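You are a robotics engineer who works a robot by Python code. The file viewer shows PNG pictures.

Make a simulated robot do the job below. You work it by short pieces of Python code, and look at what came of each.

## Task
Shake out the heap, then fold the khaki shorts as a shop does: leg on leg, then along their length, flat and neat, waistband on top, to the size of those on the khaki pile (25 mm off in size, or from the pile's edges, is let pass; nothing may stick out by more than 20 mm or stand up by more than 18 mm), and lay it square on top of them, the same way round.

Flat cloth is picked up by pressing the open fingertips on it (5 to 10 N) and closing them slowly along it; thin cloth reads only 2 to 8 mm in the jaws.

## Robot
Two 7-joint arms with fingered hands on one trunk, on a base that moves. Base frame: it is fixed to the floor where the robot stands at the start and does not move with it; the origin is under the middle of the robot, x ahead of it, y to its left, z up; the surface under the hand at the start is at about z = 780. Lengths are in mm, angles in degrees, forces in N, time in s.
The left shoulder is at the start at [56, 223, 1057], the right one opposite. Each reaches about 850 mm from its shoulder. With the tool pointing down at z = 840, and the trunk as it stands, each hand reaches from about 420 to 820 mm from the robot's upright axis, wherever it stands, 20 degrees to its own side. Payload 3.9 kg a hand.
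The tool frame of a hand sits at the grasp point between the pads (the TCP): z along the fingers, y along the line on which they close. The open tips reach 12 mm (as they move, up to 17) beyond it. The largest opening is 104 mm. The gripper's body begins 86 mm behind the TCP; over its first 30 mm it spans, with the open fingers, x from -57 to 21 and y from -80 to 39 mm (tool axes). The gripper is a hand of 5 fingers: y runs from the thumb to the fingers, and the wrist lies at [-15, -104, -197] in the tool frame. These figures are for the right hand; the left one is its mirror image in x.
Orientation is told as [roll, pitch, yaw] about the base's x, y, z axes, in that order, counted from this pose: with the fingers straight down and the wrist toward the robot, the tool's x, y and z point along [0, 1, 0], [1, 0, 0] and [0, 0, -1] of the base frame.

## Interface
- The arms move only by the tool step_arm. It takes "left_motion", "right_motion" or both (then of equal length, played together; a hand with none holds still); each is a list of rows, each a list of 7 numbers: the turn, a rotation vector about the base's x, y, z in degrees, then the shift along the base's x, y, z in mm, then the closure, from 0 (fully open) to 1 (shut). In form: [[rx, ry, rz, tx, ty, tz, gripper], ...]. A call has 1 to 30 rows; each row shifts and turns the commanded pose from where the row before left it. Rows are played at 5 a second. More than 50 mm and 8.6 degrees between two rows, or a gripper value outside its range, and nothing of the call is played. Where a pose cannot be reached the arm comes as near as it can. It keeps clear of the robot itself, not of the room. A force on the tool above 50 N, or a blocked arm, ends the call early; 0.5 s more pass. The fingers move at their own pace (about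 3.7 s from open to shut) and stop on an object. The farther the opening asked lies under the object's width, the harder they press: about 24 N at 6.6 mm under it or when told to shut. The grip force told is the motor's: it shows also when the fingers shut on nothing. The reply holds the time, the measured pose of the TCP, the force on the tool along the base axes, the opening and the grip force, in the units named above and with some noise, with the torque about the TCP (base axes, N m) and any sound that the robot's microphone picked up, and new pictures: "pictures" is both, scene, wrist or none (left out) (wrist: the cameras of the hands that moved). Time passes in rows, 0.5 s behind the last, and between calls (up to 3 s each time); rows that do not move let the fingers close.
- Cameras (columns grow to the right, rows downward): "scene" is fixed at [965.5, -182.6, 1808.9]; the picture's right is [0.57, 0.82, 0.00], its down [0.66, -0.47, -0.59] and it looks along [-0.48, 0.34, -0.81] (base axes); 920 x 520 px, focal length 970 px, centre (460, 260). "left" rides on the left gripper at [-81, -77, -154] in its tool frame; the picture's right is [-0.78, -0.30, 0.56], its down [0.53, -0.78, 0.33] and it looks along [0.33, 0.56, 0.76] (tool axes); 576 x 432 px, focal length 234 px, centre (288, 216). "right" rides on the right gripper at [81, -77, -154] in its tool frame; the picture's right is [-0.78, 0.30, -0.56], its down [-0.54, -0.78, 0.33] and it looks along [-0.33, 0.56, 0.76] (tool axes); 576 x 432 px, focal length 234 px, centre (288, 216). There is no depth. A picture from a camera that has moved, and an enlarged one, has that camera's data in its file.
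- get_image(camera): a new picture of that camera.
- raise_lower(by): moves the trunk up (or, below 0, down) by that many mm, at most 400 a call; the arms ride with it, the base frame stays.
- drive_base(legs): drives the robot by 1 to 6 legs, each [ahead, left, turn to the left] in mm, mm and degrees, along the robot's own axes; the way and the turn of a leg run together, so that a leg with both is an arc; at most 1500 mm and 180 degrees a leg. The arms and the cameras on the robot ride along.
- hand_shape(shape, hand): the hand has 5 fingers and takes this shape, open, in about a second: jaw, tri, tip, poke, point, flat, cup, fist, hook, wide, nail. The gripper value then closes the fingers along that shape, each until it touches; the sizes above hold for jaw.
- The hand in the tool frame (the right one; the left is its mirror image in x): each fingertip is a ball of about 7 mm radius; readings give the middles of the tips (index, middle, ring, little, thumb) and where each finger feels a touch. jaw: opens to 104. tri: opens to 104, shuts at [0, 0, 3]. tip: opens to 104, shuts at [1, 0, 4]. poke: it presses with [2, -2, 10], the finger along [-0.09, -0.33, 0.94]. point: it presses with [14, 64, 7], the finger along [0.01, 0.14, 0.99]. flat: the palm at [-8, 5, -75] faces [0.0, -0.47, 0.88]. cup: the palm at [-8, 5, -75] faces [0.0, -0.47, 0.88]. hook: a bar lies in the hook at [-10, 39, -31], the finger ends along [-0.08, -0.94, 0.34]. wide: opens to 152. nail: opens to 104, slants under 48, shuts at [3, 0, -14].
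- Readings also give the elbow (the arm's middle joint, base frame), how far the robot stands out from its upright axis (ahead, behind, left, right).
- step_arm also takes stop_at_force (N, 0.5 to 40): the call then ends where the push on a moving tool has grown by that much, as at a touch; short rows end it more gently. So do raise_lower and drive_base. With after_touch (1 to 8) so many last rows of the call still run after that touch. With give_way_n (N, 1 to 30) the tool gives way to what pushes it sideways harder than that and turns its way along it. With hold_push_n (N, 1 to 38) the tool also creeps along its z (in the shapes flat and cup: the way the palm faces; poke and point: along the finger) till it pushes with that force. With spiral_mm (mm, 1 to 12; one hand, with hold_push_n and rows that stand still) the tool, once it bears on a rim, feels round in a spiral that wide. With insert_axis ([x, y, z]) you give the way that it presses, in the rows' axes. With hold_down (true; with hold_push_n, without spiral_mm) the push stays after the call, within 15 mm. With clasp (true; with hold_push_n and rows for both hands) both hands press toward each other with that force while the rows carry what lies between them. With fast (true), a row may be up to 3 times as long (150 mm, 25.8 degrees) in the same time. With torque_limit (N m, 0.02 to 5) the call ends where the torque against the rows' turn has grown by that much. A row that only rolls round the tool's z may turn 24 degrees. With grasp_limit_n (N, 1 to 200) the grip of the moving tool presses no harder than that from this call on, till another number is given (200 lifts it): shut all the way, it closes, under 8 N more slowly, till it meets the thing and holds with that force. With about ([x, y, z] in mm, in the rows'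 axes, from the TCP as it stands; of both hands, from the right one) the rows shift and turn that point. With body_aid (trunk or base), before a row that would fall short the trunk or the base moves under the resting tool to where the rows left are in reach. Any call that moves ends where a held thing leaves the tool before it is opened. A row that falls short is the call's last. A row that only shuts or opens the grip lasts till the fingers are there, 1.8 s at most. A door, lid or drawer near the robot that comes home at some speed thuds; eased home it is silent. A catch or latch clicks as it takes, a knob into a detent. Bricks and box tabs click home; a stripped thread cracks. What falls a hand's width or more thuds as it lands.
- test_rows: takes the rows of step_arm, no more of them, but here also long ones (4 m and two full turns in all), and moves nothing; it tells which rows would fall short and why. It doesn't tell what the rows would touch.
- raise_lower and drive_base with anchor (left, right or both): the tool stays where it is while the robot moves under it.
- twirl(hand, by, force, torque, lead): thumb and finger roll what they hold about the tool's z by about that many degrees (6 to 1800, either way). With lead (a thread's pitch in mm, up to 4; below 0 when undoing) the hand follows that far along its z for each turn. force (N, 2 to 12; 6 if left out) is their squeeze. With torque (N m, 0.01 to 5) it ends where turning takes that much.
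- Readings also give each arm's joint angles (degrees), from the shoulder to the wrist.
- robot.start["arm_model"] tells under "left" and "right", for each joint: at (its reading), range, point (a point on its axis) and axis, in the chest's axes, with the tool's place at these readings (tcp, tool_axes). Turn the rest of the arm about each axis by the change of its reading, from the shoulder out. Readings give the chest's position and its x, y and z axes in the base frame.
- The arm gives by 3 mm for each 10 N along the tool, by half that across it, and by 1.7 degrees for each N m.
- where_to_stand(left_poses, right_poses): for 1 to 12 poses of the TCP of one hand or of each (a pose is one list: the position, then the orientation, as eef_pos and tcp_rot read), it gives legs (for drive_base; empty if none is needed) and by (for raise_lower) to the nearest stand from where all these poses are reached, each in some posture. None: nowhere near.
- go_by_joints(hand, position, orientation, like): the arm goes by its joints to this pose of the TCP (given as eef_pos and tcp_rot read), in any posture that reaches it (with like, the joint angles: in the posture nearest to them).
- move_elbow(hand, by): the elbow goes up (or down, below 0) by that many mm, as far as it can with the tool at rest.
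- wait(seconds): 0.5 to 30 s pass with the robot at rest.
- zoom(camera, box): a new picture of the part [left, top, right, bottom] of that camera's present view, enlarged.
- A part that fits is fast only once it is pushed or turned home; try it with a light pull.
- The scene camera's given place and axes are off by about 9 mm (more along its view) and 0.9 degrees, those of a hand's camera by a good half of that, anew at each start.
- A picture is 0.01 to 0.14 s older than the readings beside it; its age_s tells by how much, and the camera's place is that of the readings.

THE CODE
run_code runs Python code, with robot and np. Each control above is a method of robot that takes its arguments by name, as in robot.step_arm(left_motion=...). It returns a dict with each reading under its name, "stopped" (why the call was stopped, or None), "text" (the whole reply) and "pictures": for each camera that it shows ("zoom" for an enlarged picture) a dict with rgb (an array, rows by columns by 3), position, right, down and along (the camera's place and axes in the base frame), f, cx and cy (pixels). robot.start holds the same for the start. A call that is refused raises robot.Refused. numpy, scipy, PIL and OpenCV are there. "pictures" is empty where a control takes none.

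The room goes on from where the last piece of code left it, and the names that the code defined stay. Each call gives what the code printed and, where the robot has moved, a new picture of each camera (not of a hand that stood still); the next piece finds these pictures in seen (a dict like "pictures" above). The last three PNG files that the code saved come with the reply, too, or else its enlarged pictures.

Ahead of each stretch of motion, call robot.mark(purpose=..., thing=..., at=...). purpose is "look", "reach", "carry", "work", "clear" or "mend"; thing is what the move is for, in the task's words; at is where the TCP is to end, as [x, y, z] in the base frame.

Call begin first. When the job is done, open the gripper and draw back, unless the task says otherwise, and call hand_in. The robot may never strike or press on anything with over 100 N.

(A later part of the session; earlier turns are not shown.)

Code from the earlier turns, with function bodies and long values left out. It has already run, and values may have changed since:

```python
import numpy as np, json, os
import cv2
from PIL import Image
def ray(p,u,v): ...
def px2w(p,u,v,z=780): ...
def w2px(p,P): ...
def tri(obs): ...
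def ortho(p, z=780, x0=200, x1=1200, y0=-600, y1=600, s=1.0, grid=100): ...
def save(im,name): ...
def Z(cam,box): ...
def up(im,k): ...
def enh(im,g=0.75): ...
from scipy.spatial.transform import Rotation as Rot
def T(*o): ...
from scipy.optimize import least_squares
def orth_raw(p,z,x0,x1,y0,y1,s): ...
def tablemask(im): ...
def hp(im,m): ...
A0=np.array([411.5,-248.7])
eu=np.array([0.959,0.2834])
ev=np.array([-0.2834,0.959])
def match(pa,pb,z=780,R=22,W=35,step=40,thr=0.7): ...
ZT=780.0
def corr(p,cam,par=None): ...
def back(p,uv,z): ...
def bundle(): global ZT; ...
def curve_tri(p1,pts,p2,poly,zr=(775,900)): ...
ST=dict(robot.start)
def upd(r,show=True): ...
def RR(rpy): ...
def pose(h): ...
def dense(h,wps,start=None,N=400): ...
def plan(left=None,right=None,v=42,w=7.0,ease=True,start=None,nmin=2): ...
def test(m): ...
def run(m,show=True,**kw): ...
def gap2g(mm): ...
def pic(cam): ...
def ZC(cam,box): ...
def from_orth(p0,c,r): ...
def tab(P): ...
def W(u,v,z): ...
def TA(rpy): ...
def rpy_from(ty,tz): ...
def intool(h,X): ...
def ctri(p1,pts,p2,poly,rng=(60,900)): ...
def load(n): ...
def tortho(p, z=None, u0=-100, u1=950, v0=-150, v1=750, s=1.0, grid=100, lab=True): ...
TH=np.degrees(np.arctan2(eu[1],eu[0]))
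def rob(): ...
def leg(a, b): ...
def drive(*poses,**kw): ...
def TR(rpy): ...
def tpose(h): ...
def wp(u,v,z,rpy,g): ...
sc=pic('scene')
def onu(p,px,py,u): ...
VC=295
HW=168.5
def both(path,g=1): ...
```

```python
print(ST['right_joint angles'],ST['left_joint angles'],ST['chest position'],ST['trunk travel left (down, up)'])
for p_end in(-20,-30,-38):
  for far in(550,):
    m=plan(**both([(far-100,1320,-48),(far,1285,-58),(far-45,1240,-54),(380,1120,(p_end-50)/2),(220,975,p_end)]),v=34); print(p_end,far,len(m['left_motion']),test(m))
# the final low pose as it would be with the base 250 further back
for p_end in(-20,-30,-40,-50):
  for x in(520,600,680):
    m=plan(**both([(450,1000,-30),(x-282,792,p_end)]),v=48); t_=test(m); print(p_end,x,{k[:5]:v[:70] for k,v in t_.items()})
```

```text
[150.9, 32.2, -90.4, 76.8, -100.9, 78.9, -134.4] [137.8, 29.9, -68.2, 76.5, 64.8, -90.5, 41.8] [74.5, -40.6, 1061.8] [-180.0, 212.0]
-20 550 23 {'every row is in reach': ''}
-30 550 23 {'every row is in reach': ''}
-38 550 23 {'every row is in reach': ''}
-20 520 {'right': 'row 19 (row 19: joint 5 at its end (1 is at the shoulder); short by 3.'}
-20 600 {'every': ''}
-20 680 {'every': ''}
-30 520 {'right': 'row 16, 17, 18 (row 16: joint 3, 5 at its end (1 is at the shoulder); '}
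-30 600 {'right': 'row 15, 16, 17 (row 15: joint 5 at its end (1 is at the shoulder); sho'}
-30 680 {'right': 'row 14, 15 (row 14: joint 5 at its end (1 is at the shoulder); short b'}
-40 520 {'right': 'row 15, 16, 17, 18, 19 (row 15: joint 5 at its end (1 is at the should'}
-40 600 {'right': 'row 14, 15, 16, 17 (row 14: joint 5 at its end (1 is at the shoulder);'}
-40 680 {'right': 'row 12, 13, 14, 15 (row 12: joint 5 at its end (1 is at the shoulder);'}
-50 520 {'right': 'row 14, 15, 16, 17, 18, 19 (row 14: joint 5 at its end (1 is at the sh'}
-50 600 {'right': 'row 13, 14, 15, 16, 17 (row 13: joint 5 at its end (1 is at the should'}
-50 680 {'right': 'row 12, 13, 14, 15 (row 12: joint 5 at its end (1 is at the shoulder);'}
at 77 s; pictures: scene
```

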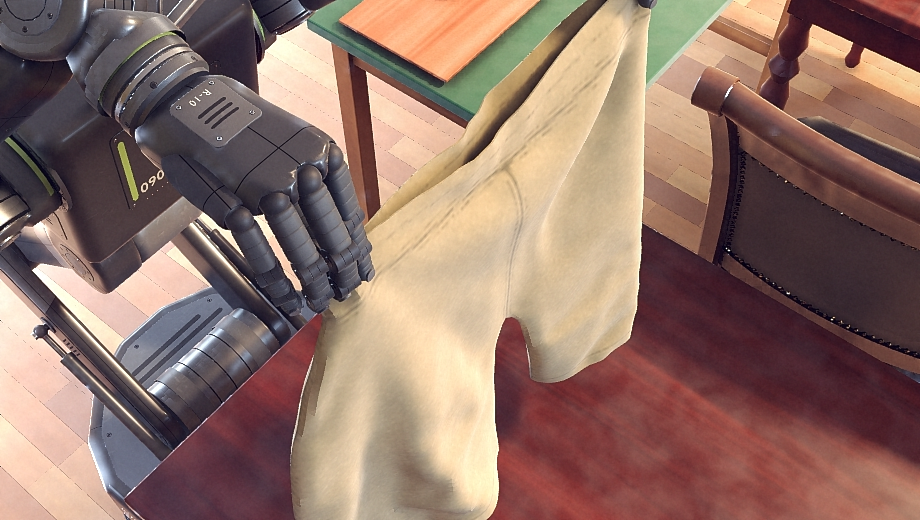

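```python
AM=robot.start['arm_model']
def fk(h,q):
    M=AM[h]; R=np.eye(3); t=np.zeros(3); pts=[]
    for i in range(7):
        a=np.array(M['axis'][i]); a/=np.linalg.norm(a); p=np.array(M['point'][i]); pts.append(R@p+t)
        Ri=Rot.from_rotvec(a*np.radians(q[i]-M['at'][i])).as_matrix(); t=t+R@(p-Ri@p); R=R@Ri
    return R@np.array(M['tcp'])+t, R@np.array(M['tool_axes']).T, np.array(pts)
def chest(): return np.array(ST['chest position']),np.array(ST['chest axes']).T
def ik_family(h,P,rpy,q0,ch=None,zs=(-250,-200,-150,-100,-50,0,50,100,150)):
    c,Rc=chest() if ch is None else ch; Pc=Rc.T@(np.asarray(P)-c); Rt=Rc.T@TA(rpy); out=[]
    for ez in zs:
        def f(q):
            p,R,pts=fk(h,q); return np.r_[p-Pc,300*Rot.from_matrix(R@Rt.T).as_rotvec(),0.1*((Rc@pts[3])[2]-ez)]
        s=least_squares(f,q0); 
        if np.abs(s.fun[:6]).max()<2 and abs(s.fun[6])<1:
            rg=np.array(AM[h]['range']); out.append((ez,s.x.round(),bool(((s.x>rg[:,0])&(s.x<rg[:,1])).all())))
    return out
c,Rc=chest()
for h in('left','right'):
    p,R,pts=fk(h,ST[h+'_joint angles']); print(h,(Rc@p+c).round(),ST[h+'_eef_pos'],'elbow',tab(ST[h+'_elbow']).round())
for h,v in(('right',VC-HW),('left',VC+HW)):
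    for x,pt in((540,-45),(620,-45)):
        print(h,x,pt)
        for o in ik_family(h,W(x-282,v,792),TR([0,pt,0]),ST[h+'_joint angles']): print('   ',o)
```

```text
left [ 556.  273. 1342.] [557.1, 275.3, 1340.5] elbow [  -2.  665. 1245.]
right [ 650.  -49. 1341.] [651.0, -47.2, 1340.2] elbow [ -49.  -86. 1282.]
right 540 -45
    (-250, array([  27.,   40.,  -46.,  123., -212.,   59., -109.]), False)
    (-200, array([  42.,   47.,  -65.,  123., -212.,   66.,  -95.]), False)
    (-150, array([  59.,   50.,  -85.,  123., -210.,   73.,  -84.]), False)
    (-100, array([  76.,   49., -106.,  123., -207.,   79.,  -73.]), False)
    (-50, array([  92.,   44., -124.,  123., -203.,   84.,  -62.]), False)
    (0, array([ 104.,   36., -140.,  123., -198.,   88.,  -49.]), False)
    (50, array([ 113.,   23., -155.,  123., -190.,   92.,  -33.]), False)
    (100, array([ 121.,   -8., -177.,  123., -171.,   93.,    2.]), False)
right 620 -45
    (-250, array([  36.,   34.,  -45.,  108., -207.,   51., -112.]), False)
    (-200, array([  49.,   41.,  -62.,  108., -207.,   57.,  -97.]), False)
    (-150, array([  63.,   45.,  -81.,  107., -205.,   62.,  -85.]), False)
    (-100, array([  78.,   44., -100.,  107., -202.,   67.,  -73.]), False)
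    (-50, array([  92.,   41., -119.,  107., -199.,   71.,  -61.]), False)
    (0, array([ 103.,   34., -135.,  107., -194.,   75.,  -49.]), False)
    (50, array([ 113.,   22., -152.,  107., -188.,   78.,  -33.]), False)
    (100, array([ 121.,   -6., -178.,  107., -173.,   78.,   -0.]), False)
left 540 -45
    (-250, array([ 26.,  40., -45., 123., -32., -58.,  71.]), True)
    (-200, array([ 41.,  48., -63., 123., -32., -66.,  84.]), True)
    (-150, array([ 58.,  51., -84., 123., -30., -72.,  96.]), True)
    (-100, array([  76.,   50., -105.,  123.,  -27.,  -78.,  107.]), True)
    (-50, array([  91.,   45., -124.,  123.,  -24.,  -83.,  118.]), True)
    (0, array([ 104.,   37., -140.,  123.,  -18.,  -88.,  131.]), True)
    (50, array([ 113.,   24., -155.,  123.,  -10.,  -92.,  147.]), False)
    (100, array([ 121.,   -7., -177.,  123.,    8.,  -93.,  182.]), False)
left 620 -45
    (-250, array([ 35.,  34., -44., 108., -27., -51.,  68.]), True)
    (-200, array([ 48.,  42., -61., 108., -27., -57.,  83.]), True)
    (-150, array([ 62.,  45., -80., 108., -25., -62.,  95.]), True)
    (-100, array([  77.,   45., -100.,  108.,  -23.,  -67.,  107.]), True)
    (-50, array([  91.,   42., -118.,  108.,  -19.,  -71.,  118.]), True)
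    (0, array([ 103.,   35., -135.,  108.,  -15.,  -74.,  131.]), True)
    (50, array([ 113.,   23., -151.,  108.,   -8.,  -78.,  147.]), False)
    (100, array([ 121.,   -6., -178.,  108.,    6.,  -78.,  180.]), False)
at 77 s; pictures: none, as the robot has not moved
```

```python
m=plan(**both([(450,1320,-48),(552,1288,-56),(505,1243,-52),(375,1125,-40),(225,985,-30)]),v=36); t_=test(m); print(len(m['left_motion']),t_)
robot.mark(purpose='carry',thing='lay the khaki shorts out flat on the table',at=W(-20,VC+HW,790).round().tolist())
if 'every row is in reach' in t_: r=run(m)
print(tpose('left'),tpose('right'))
```

```text
22 {'every row is in reach': ''}
t 84.1 stopped: None
  left [495.7, 260.1, 984.3] [0.2, -30.1, 16.5] F [0.0, 1.2, 0.4] gap 0.0 grip 24.0
  right [590.9, -63.4, 985.3] [0.2, -29.9, 16.2] F [0.1, 0.4, 0.0] gap 0.0 grip 24.5
   left joints allow a turn about the tool's z of : [250.0, -80.0]
   right joints allow a turn about the tool's z of : [290.0, -50.0]
(array([224.9, 464.1, 984.3]), array([  0.2, -30.1,   0. ])) (array([224.6, 126.9, 985.3]), array([  0.2, -29.9,  -0.3]))
at 84 s; pictures: scene, right, left
```

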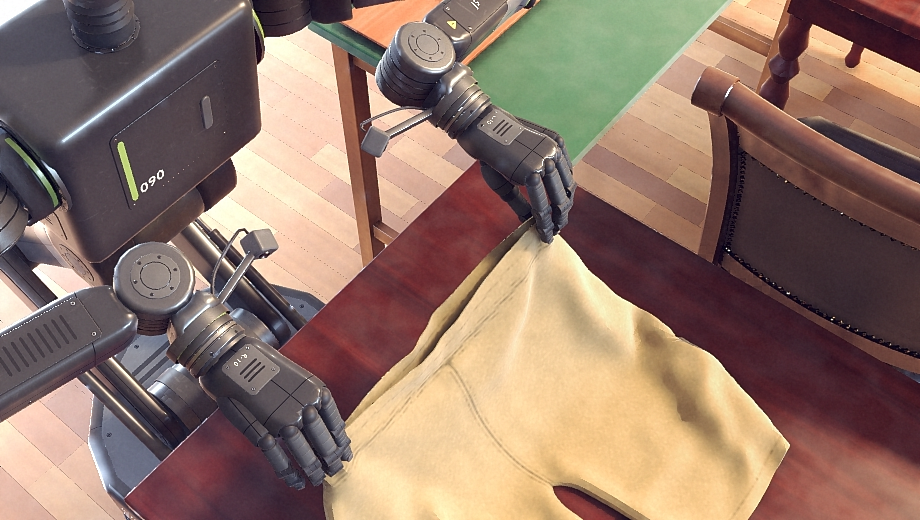

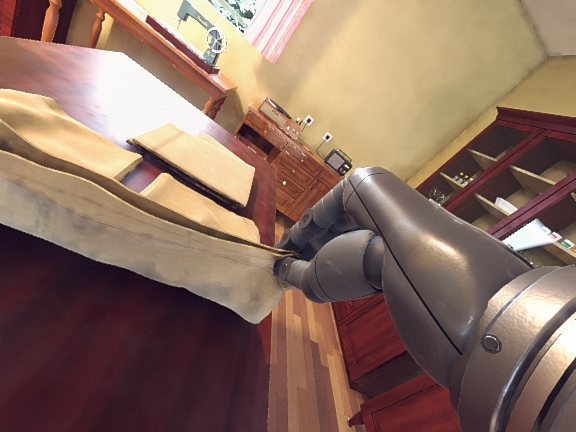

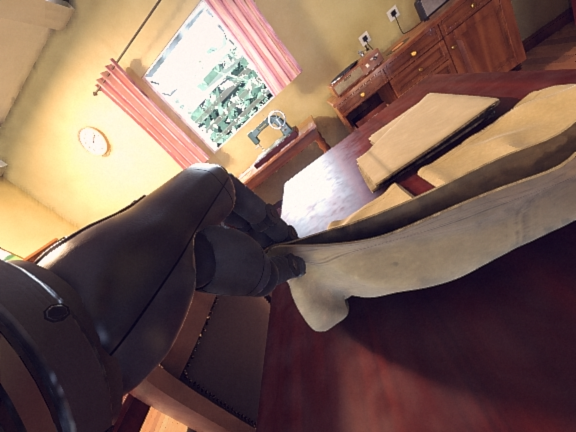

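```python
sc=pic('scene'); print('left hem outer',tab(px2w(sc,790,445,786)).round(),'crotch',tab(px2w(sc,555,486,800)).round())
robot.mark(purpose='carry',thing='lay the khaki shorts out flat on the table',at=W(225,VC+HW,985).round().tolist())
r=drive((-600,296,0),anchor='both'); print(tpose('left'),tpose('right'),ST['right_joint angles'])
for pe in(-20,-28,-35):
    m=plan(**both([(90,880,-28),(10,815,pe),(-22,789,pe)]),v=26); print(pe,len(m['left_motion']),test(m))
```

```text
left hem outer [549. 515. 786.] crotch [368. 301. 800.]
legs [[-317.6, -0.1, 0.1]]
t 92.0 stopped: None
  left [492.8, 258.0, 983.8] [0.1, -30.0, 16.5] F [0.0, 1.0, 0.1] gap 0.0 grip 24.2
  right [587.2, -65.0, 985.1] [0.2, -29.9, 16.2] F [0.0, 0.5, 0.0] gap 0.0 grip 23.8
robot (table frame) [-607.   295.3    0. ]
(array([221.6, 462.9, 983.8]), array([  0.1, -30. ,   0. ])) (array([220.6, 126.4, 985.1]), array([  0.2, -29.9,  -0.3])) [110.8, 20.9, -105.1, 53.6, -127.7, 36.4, -119.9]
-20 14 {'every row is in reach': ''}
-28 14 {'right hand would fall short': 'row 11, 12, 13 (row 11: joint 5 at its end (1 is at the shoulder); short by 20.0 mm and 0.0 degrees; another posture of the arm reaches the last pose; with body_aid the robot looks for a place from which the rows are in reach)'}
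-35 14 {'right hand would fall short': 'row 9, 10, 11, 12, 13, 14 (row 9: joint 5 at its end (1 is at the shoulder); short by 3.0 mm and 0.0 degrees; another posture of the arm reaches the last pose; with body_aid the robot looks for a place from which the rows are in reach)'}
at 92 s; pictures: scene, right, left
```

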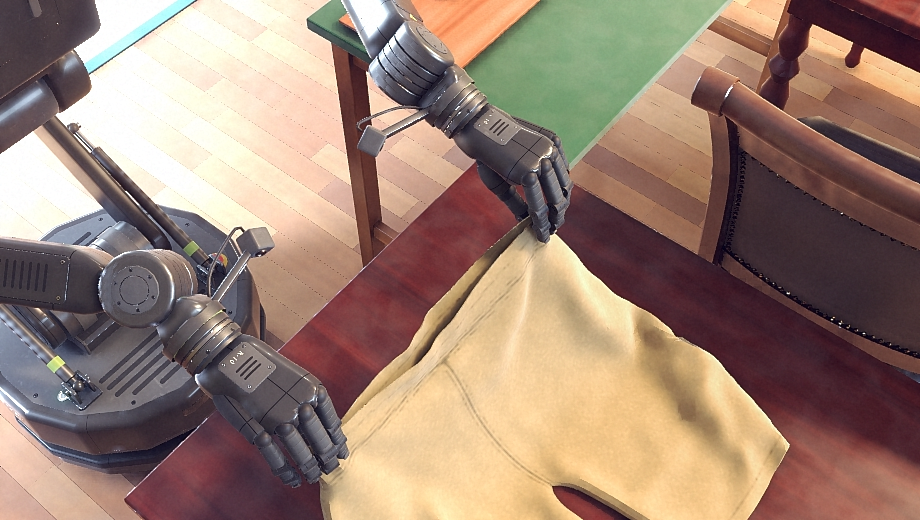

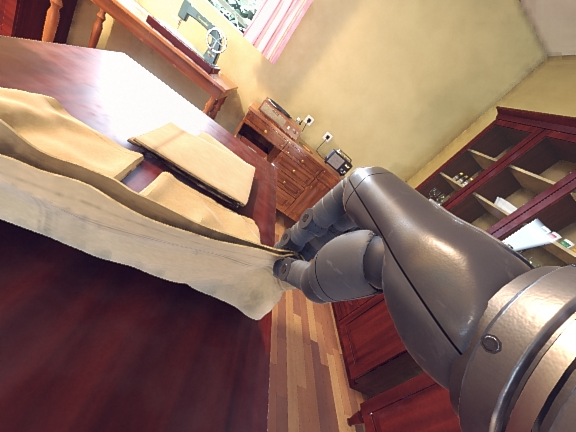

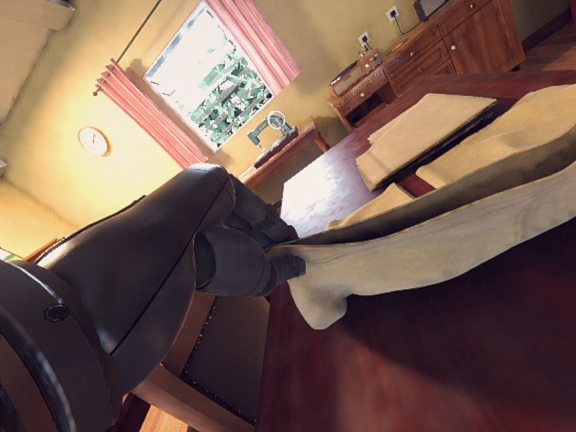

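```python
m=plan(**both([(90,880,-28),(10,818,-20),(-22,793,-20)]),v=26); t_=test(m); print(t_)
robot.mark(purpose='carry',thing='lay the khaki shorts out flat on the table',at=W(-22,VC+HW,793).round().tolist())
if 'every row is in reach' in t_: r=run(m)
print(tpose('left'),tpose('right'))
save(np.hstack([tortho(pic(c),786,-100,650,-50,700,0.9) for c in('scene','left','right')]),'a.png')
```

```text
{'every row is in reach': ''}
t 96.1 stopped: None
  left [258.6, 189.4, 793.8] [0.0, -20.0, 16.6] F [0.1, 0.5, 1.5] gap 0.0 grip 23.7
  right [353.7, -134.6, 793.6] [-0.1, -20.1, 16.4] F [0.0, 0.2, 1.1] gap 0.0 grip 23.7
   left joints allow a turn about the tool's z of : [50.0, -110.0]
   right joints allow a turn about the tool's z of : [340.0, -60.0]
(array([-22.5, 463.5, 793.8]), array([ -0. , -20. ,   0.1])) (array([-23.1, 125.8, 793.6]), array([ -0.1, -20.1,  -0.1]))
at 96 s; pictures: scene, right, left
```

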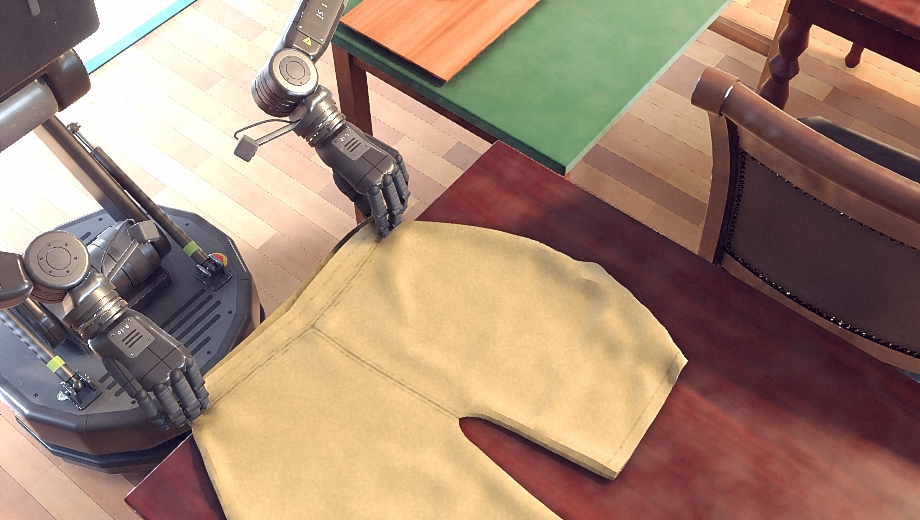

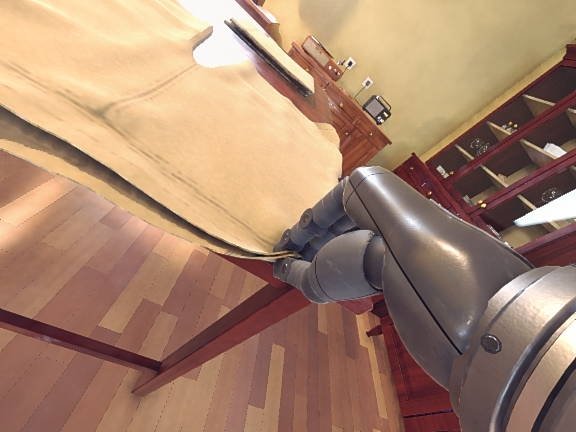

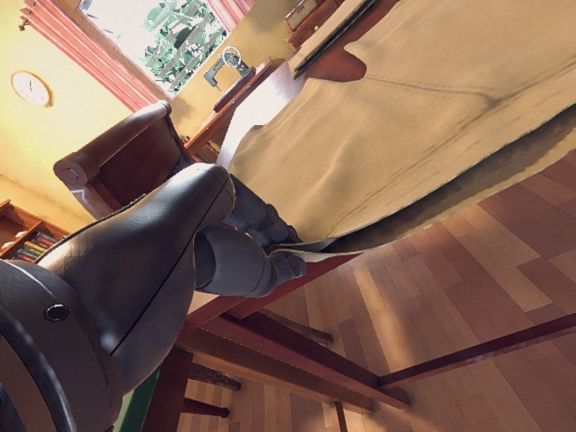

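```python
sc=pic('scene'); zq=ZC('scene',[400,200,720,500])
save(np.hstack([tortho(sc,787,-100,560,-30,680,1.3,50),tortho(enh(zq['rgb']) is None or dict(zq,rgb=enh(zq['rgb'])),787,-100,560,-30,680,1.3,50)]),'a.png')
pr_=pic('right'); pl_=pic('left')
print('leg foot right',tab(px2w(pr_,138,392,0)).round(),'left',tab(px2w(pl_,405,405,0)).round())
print('stretcher',[tab(px2w(pr_,160,367,z)).round() for z in(80,130,180)])
save(up(enh(Z('scene',[540,230,710,390])['rgb']),1.3),'b.png')
```

```text
leg foot right [20. 42.  0.] left [ 23. 647.   0.]
stretcher [array([70., 31., 80.]), array([ 57.,  41., 130.]), array([ 44.,  52., 180.])]
at 96 s; pictures: a.png, b.png
```

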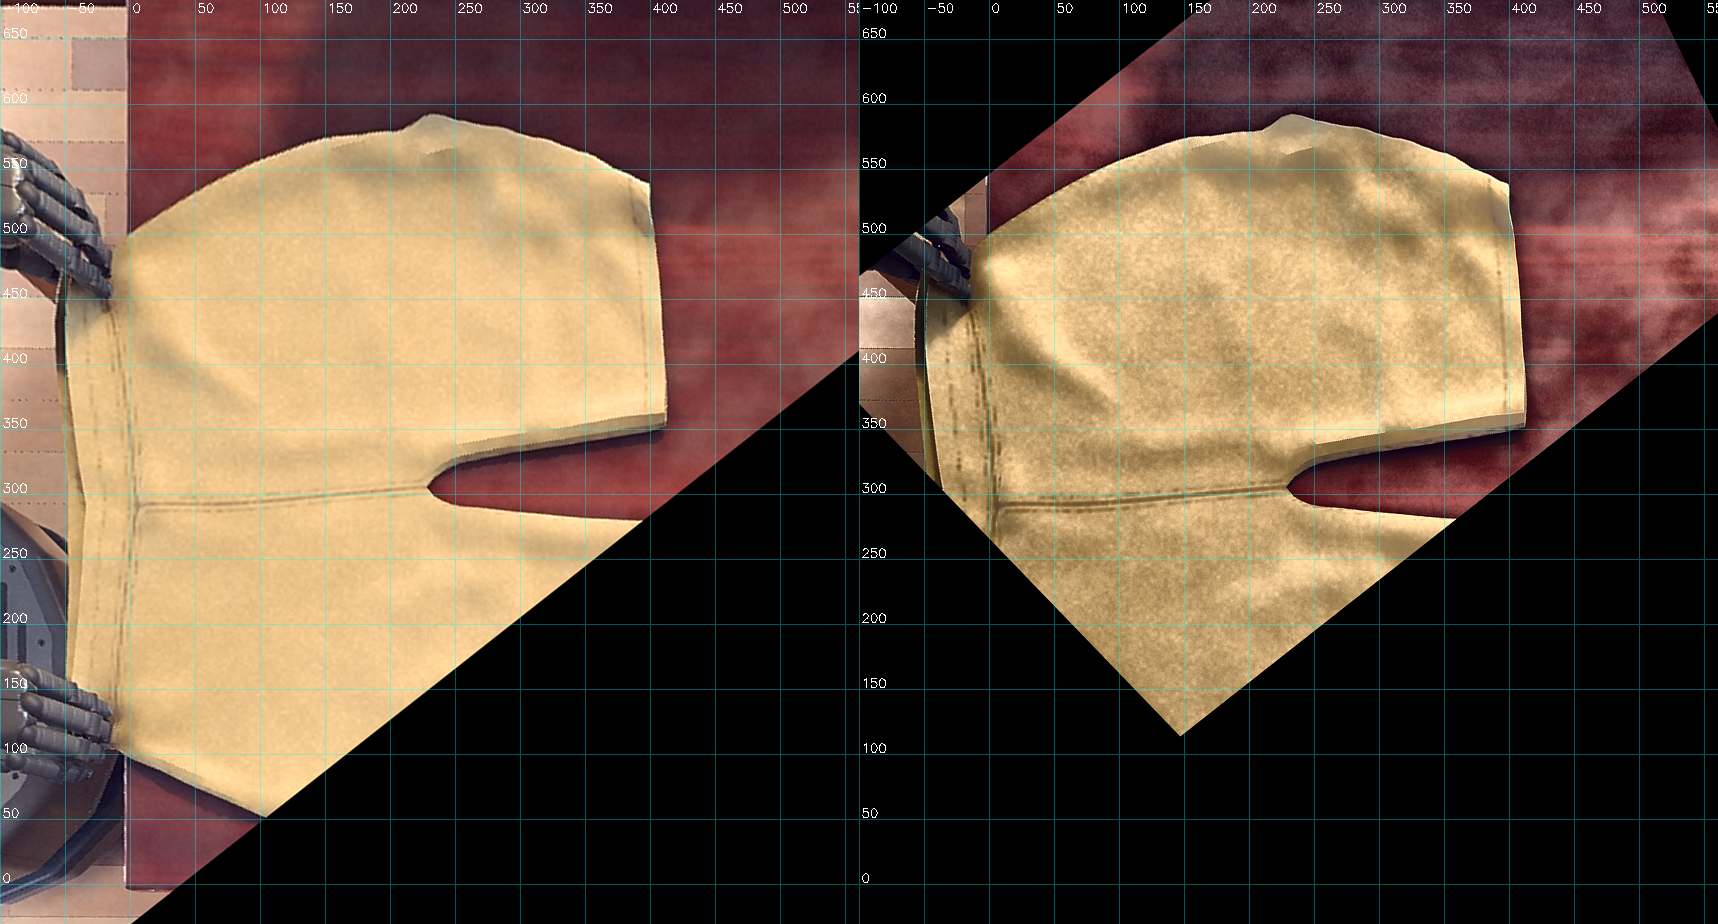

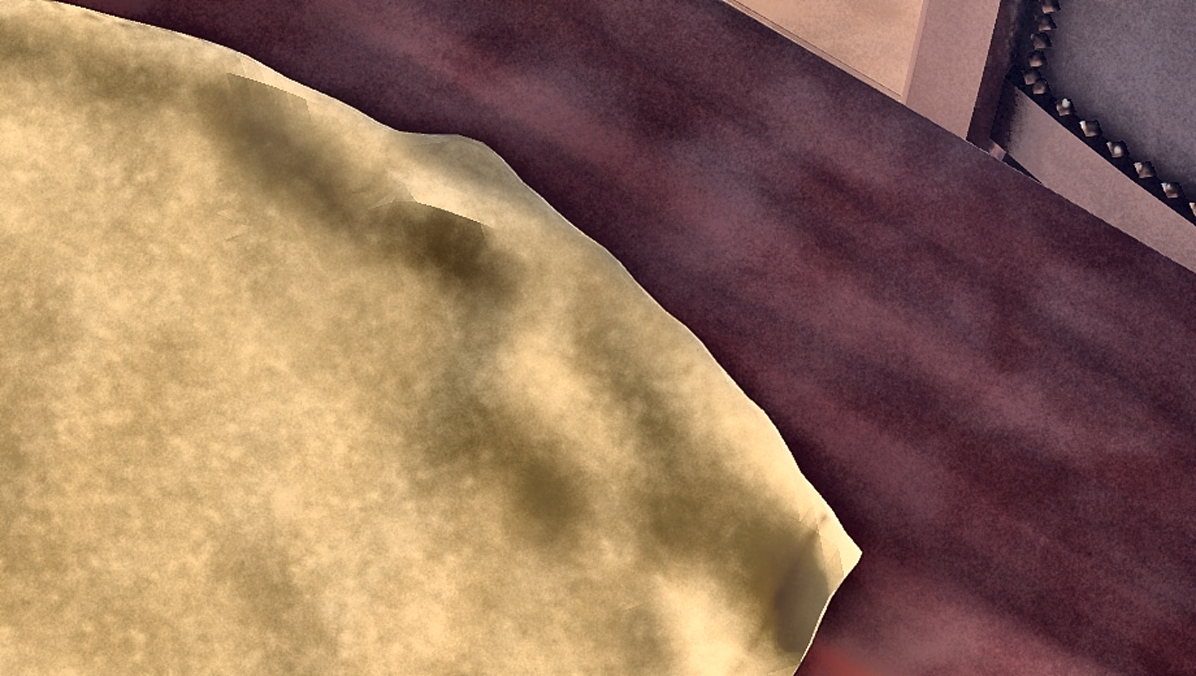

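```python
a=Z('right',[215,40,375,190])['rgb']; b=Z('left',[200,50,360,190])['rgb']
save(np.hstack([up(enh(a),1.7),up(enh(b),1.7)]),'a.png')
save(up(enh(Z('scene',[590,330,720,490])['rgb']),1.6),'b.png')
fs=sorted(f for f in os.listdir('pics') if f.endswith('right.png')); print(fs[-8:])
save(np.hstack([up(load(f[:-4])['rgb'][60:340,0:320],3) for f in(fs[-4],)]+[up(load(fs[-4][:3]+'_left')['rgb'][70:350,256:576],3)]),'c.png')
```

```text
['095_right.png', '100_right.png', '116_right.png', '119_right.png', '125_right.png', '130_right.png', '131_right.png', '134_right.png']
at 96 s; pictures: a.png, b.png, c.png
```

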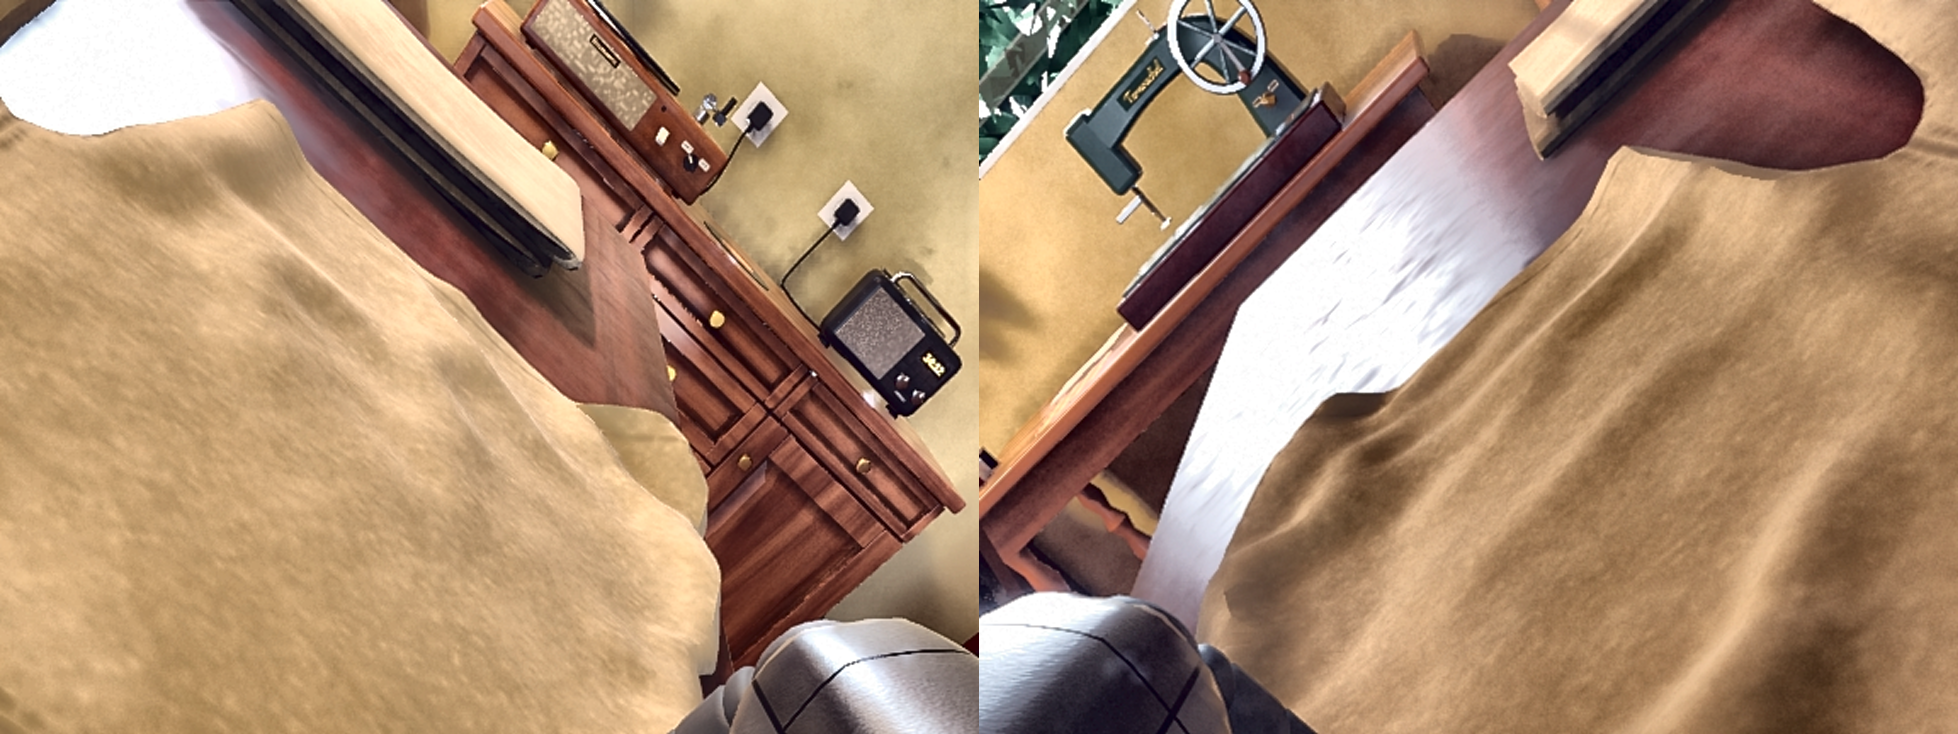

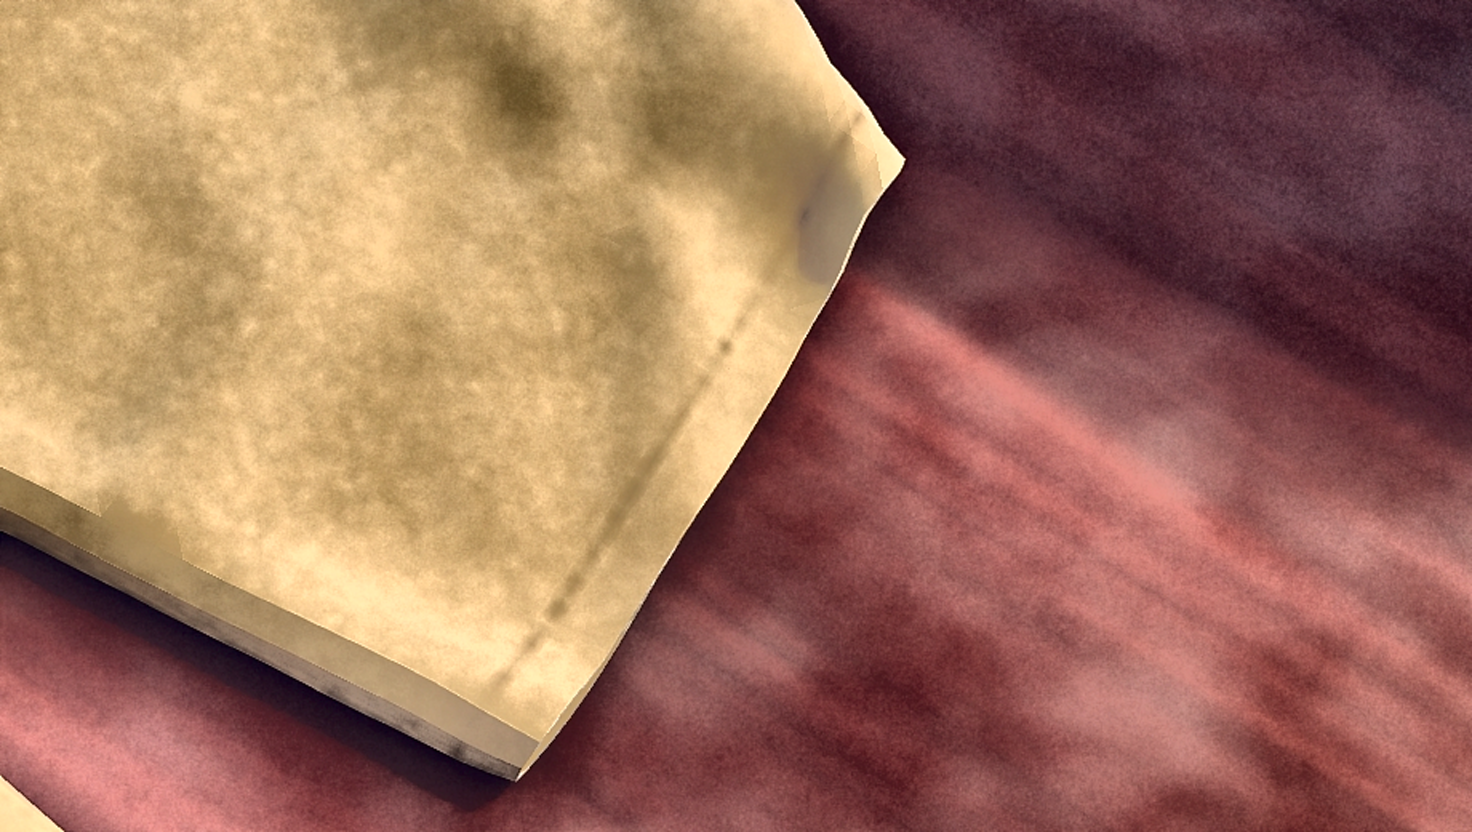

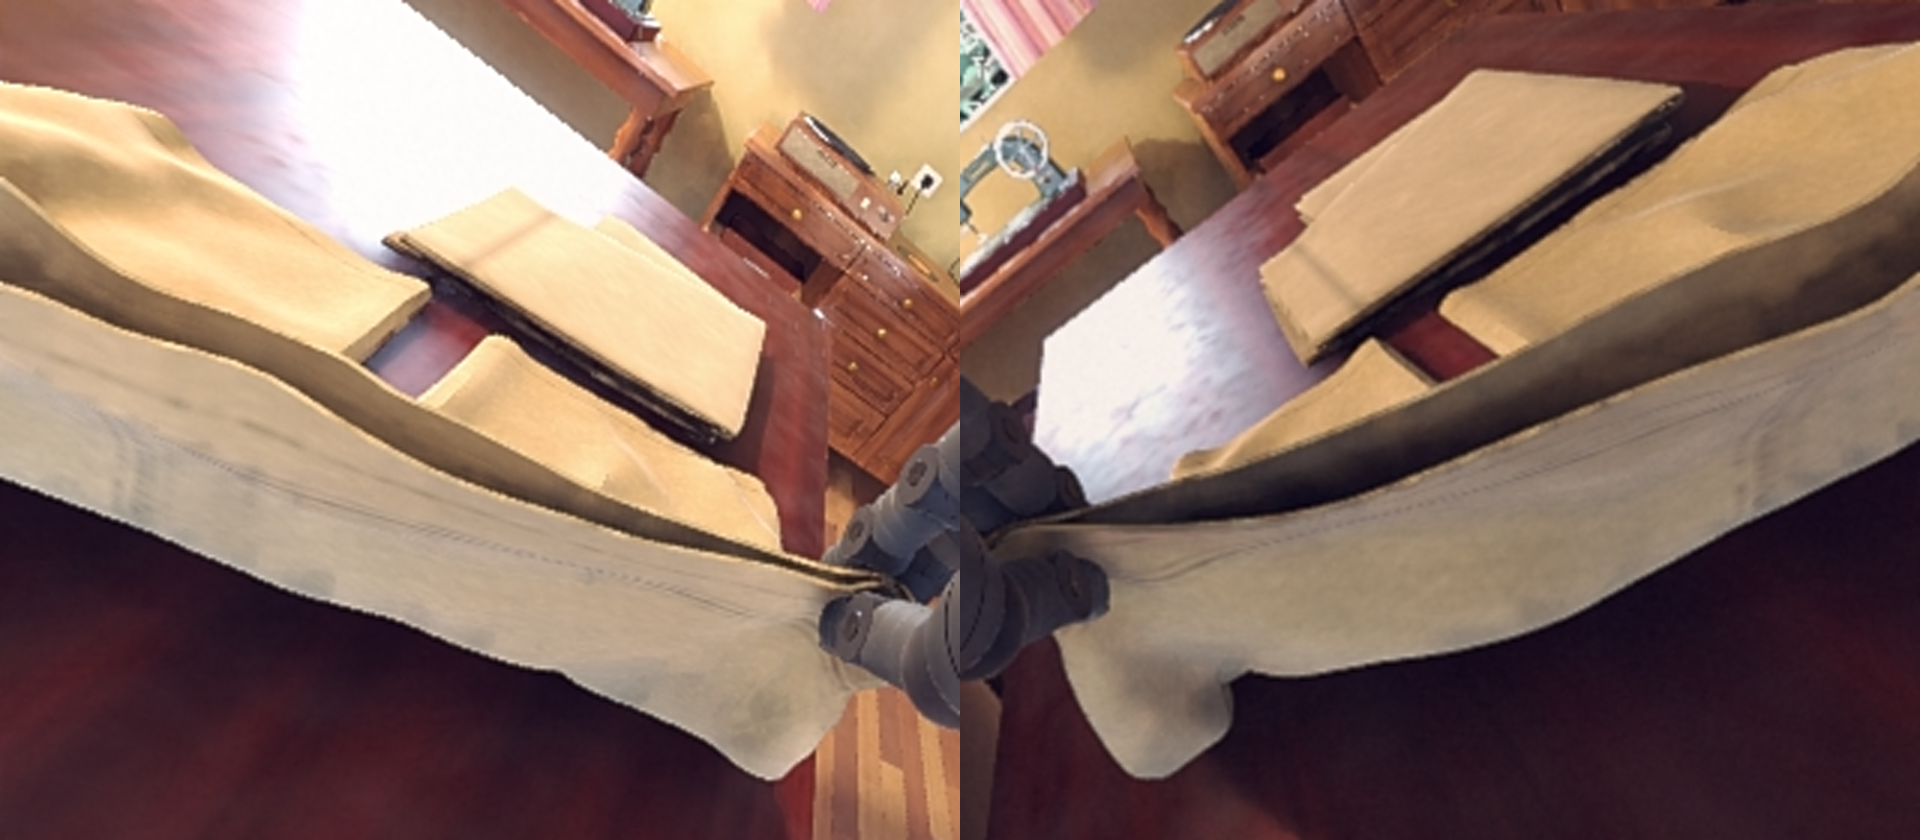

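```python
m=plan(left=[wp(-42,466,808,[0,-20,0],.42),wp(-60,470,880,[0,-14,0],.42),wp(-40,496,1030,[0,0,0],.42)],
       right=[wp(-42,124,808,[0,-20,0],.42),wp(-60,120,870,[0,-18,0],.42),wp(-65,110,940,[0,-15,0],.42)],v=36)
for k in m: m[k]=[[0,0,0,0,0,0,.52]]+[r_[:6]+[.42] for r_ in m[k]]
t_=test(m); print(t_)
robot.mark(purpose='clear',thing='khaki shorts, laid out',at=W(-40,496,1030).round().tolist())
if 'every row is in reach' in t_: r=run(m)
print(ST['left_joint angles'],ST['right_joint angles'])
```

```text
{'every row is in reach': ''}
t 100.6 stopped: None
  left [232.8, 214.7, 1028.6] [-0.1, 0.0, 16.3] F [-0.1, -0.2, -0.1] gap 59.8 grip 0.1
  right [318.8, -160.1, 938.9] [0.1, -14.9, 16.5] F [0.0, -0.4, 0.6] gap 60.4 grip 0.1
   left joints allow a turn about the tool's z of : [120.0, -120.0]
   right joints allow a turn about the tool's z of : [300.0, -40.0]
[108.7, 44.7, -70.9, 99.7, 70.8, -92.0, 51.4] [119.3, 52.8, -103.5, 123.1, -129.7, 70.3, -100.2]
at 101 s; pictures: scene, right, left
```

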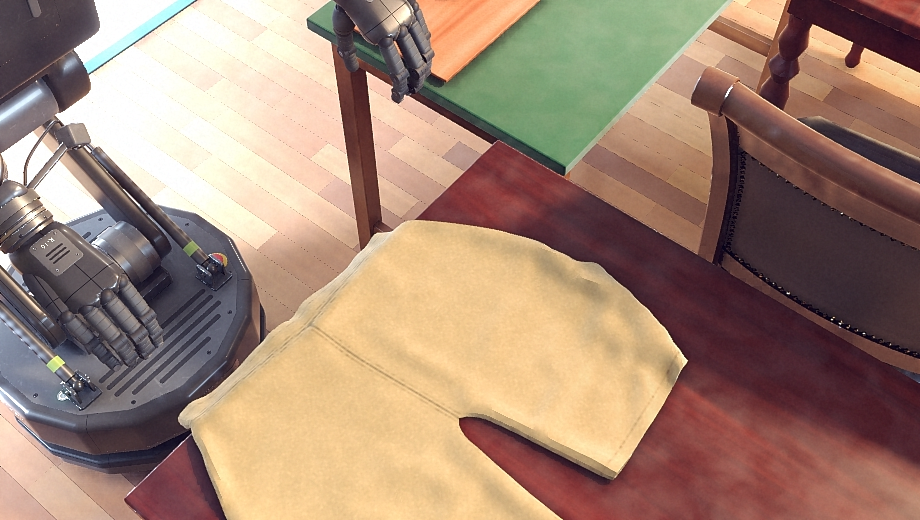

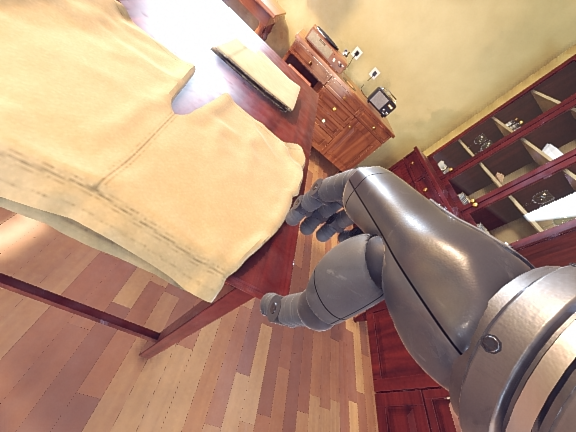

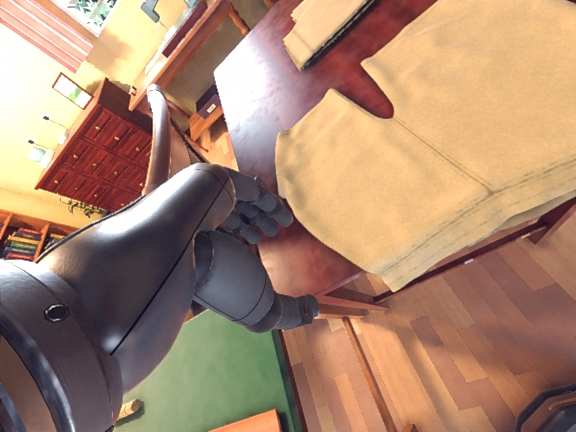

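```python
save(np.hstack([tortho(pic(c),787,-100,620,-60,680,1.2,50) for c in('left','right')]),'a.png')
zw1=ZC('left',[350,160,576,310]); zw2=ZC('right',[0,150,260,320])
save(np.hstack([up(zw1['rgb'],1.6),up(zw2['rgb'],1.6)]),'b.png')
P=W(-40,96,1030)
robot.mark(purpose='reach',thing='legs of the khaki shorts',at=P.round().tolist())
r=upd(robot.go_by_joints(hand='right',position=P.tolist(),orientation=TR([0,0,0]).tolist(),like=ST['left_joint angles']))
print(ST['right_joint angles'])
```

```text
t 106.1 stopped: None
  left [232.5, 214.9, 1028.7] [-0.1, 0.0, 16.3] F [0.0, 0.0, 0.1] gap 59.8 grip 0.1
  right [345.8, -167.9, 1029.6] [0.1, -0.1, 16.4] F [0.1, 0.5, 0.2] gap 60.4 grip 0.1
[108.8, 44.5, -71.3, 99.6, 70.8, -91.8, 51.6]
at 106 s; pictures: scene, right, a.png, b.png
```

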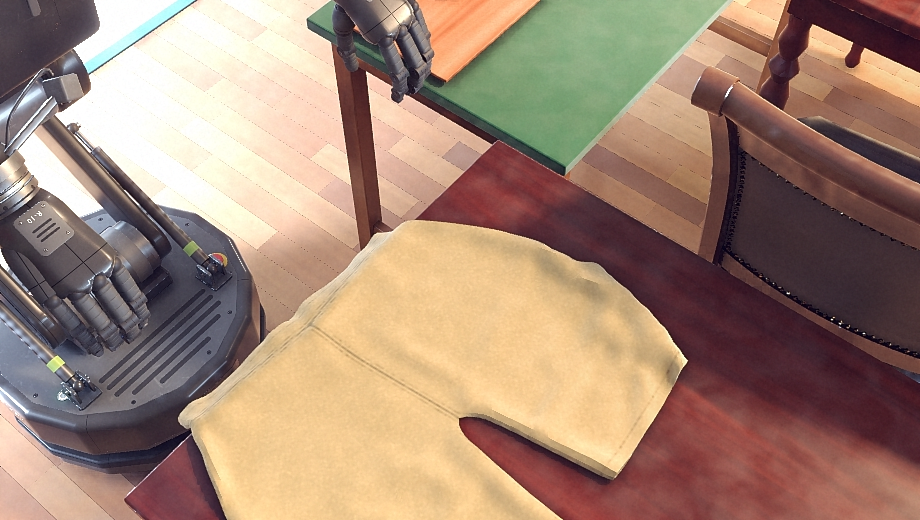

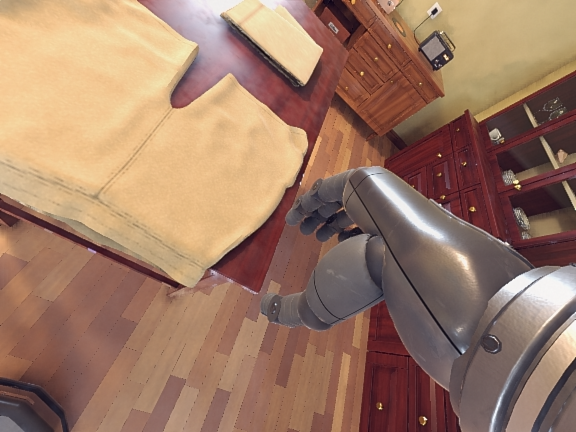

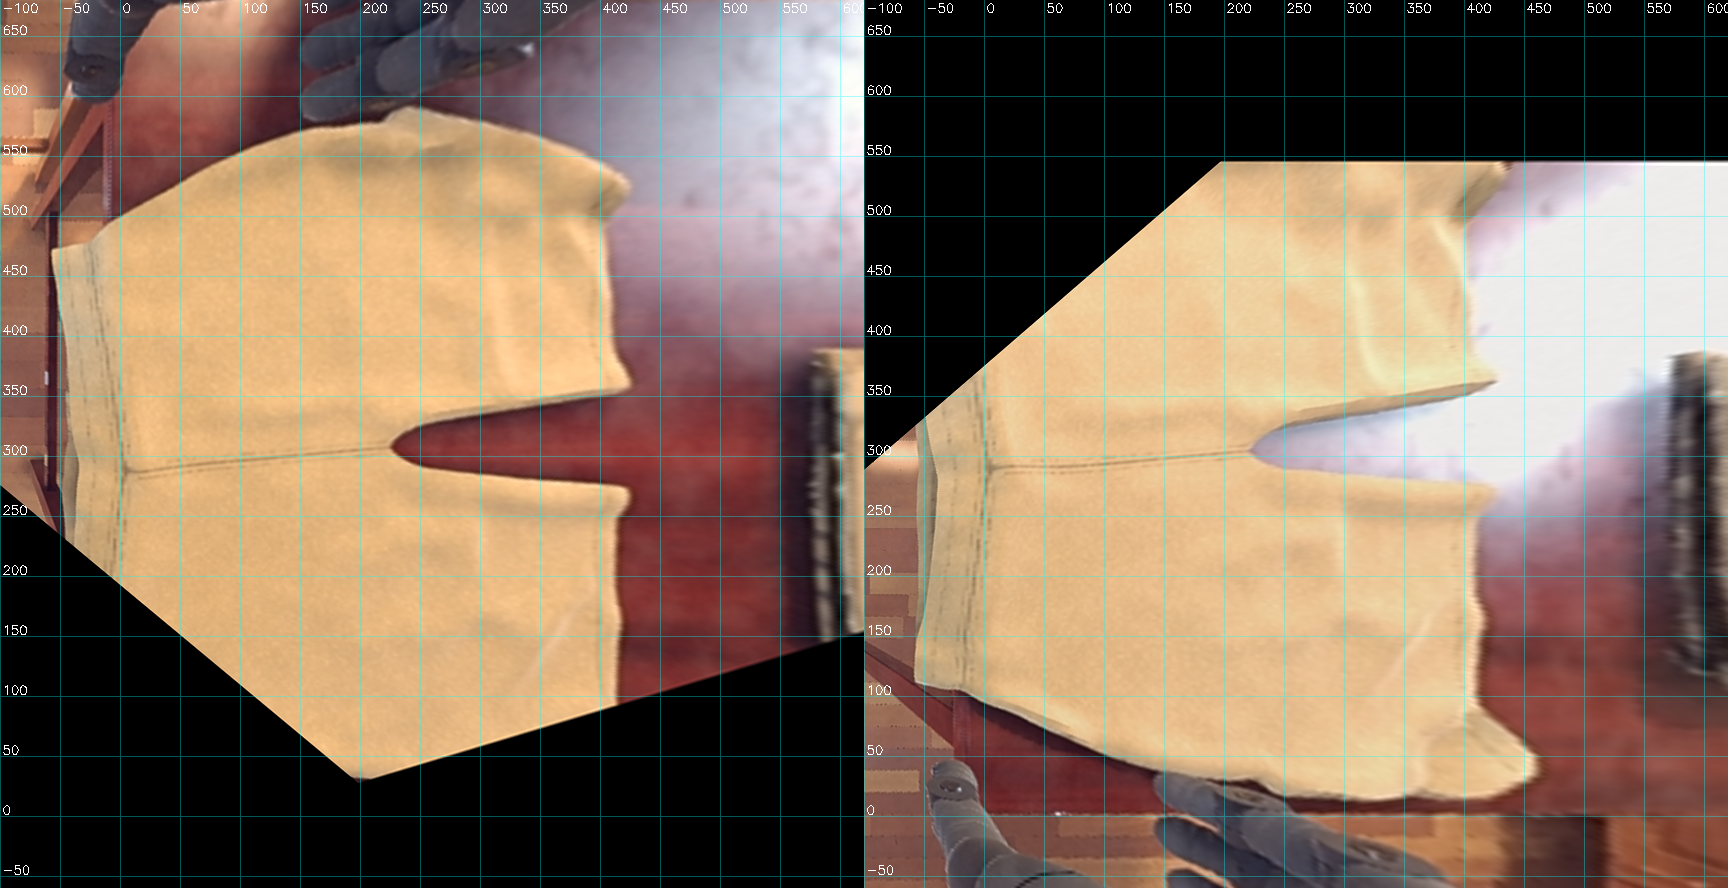

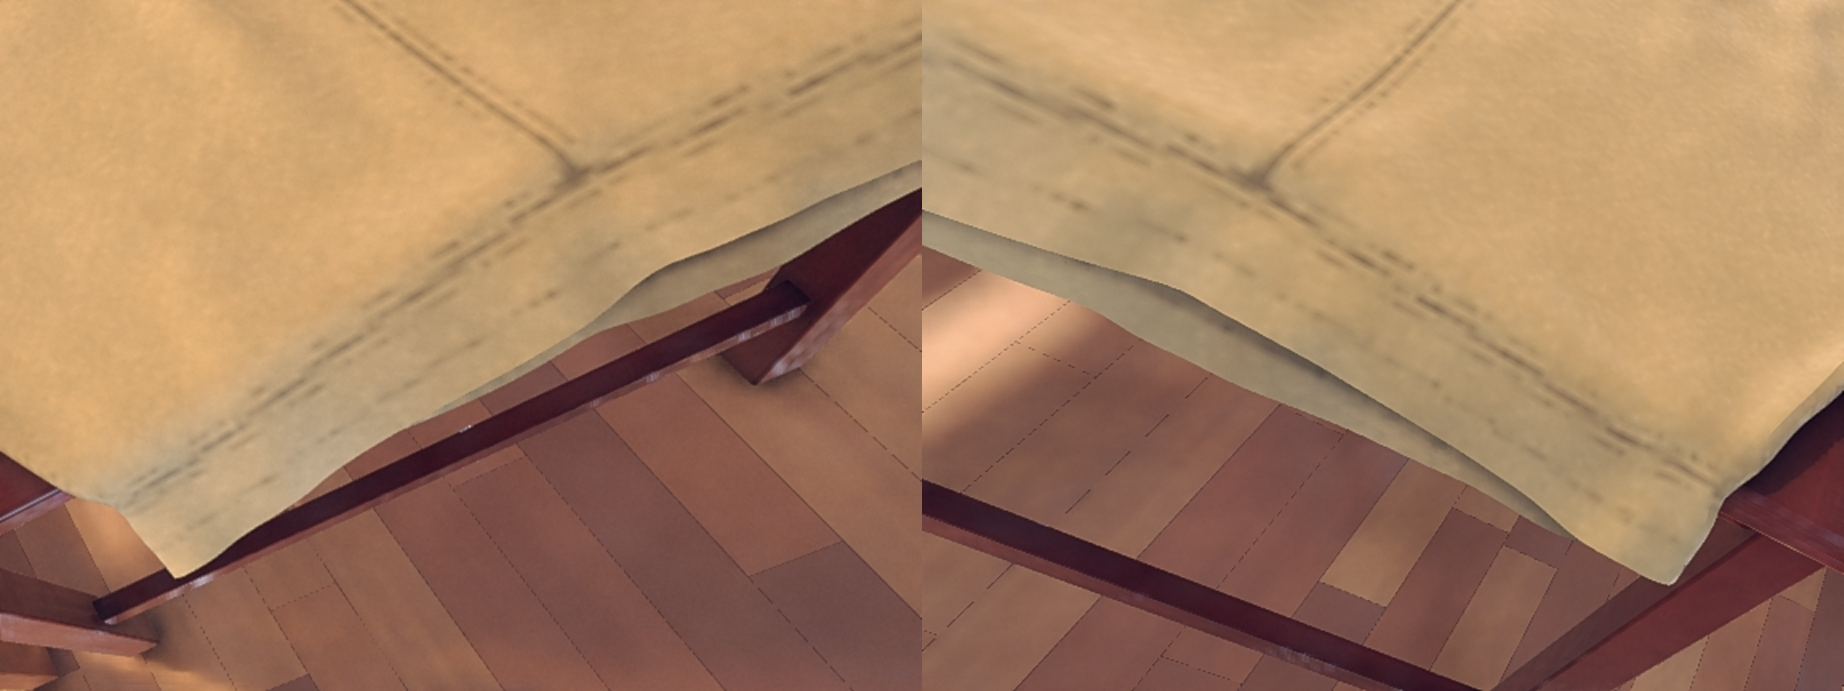

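```python
robot.mark(purpose='reach',thing='far leg of the khaki shorts',at=W(470,60,1030).round().tolist())
r=drive((-450,-250,38),(270,-520,90))
print(tpose('left'),tpose('right'))
PL=pic('left'); PR=pic('right')
save(np.hstack([tortho(p,787,-100,620,-60,680,1.2,50) for p in(PL,PR)]),'a.png')
```

```text
legs [[-29.8, -577.2, 38.0], [75.5, -792.4, 52.0]]
t 113.7 stopped: None
  left [443.0, -174.5, 1028.6] [-0.1, 0.0, 107.5] F [0.2, 0.0, -0.1] gap 59.8 grip 0.1
  right [823.6, -53.2, 1029.7] [0.0, -0.2, 107.6] F [-0.2, 0.0, -0.1] gap 60.4 grip 0.0
   cut short : leg 2
robot (table frame) [ 265.5 -496.9   90.9]
(array([  51.2,   62.2, 1028.6]), array([-0.1,  0. , 91. ])) (array([ 450.6,   70.7, 1029.7]), array([-0. , -0.2, 91.1]))
at 114 s; pictures: scene, right, left, a.png
```

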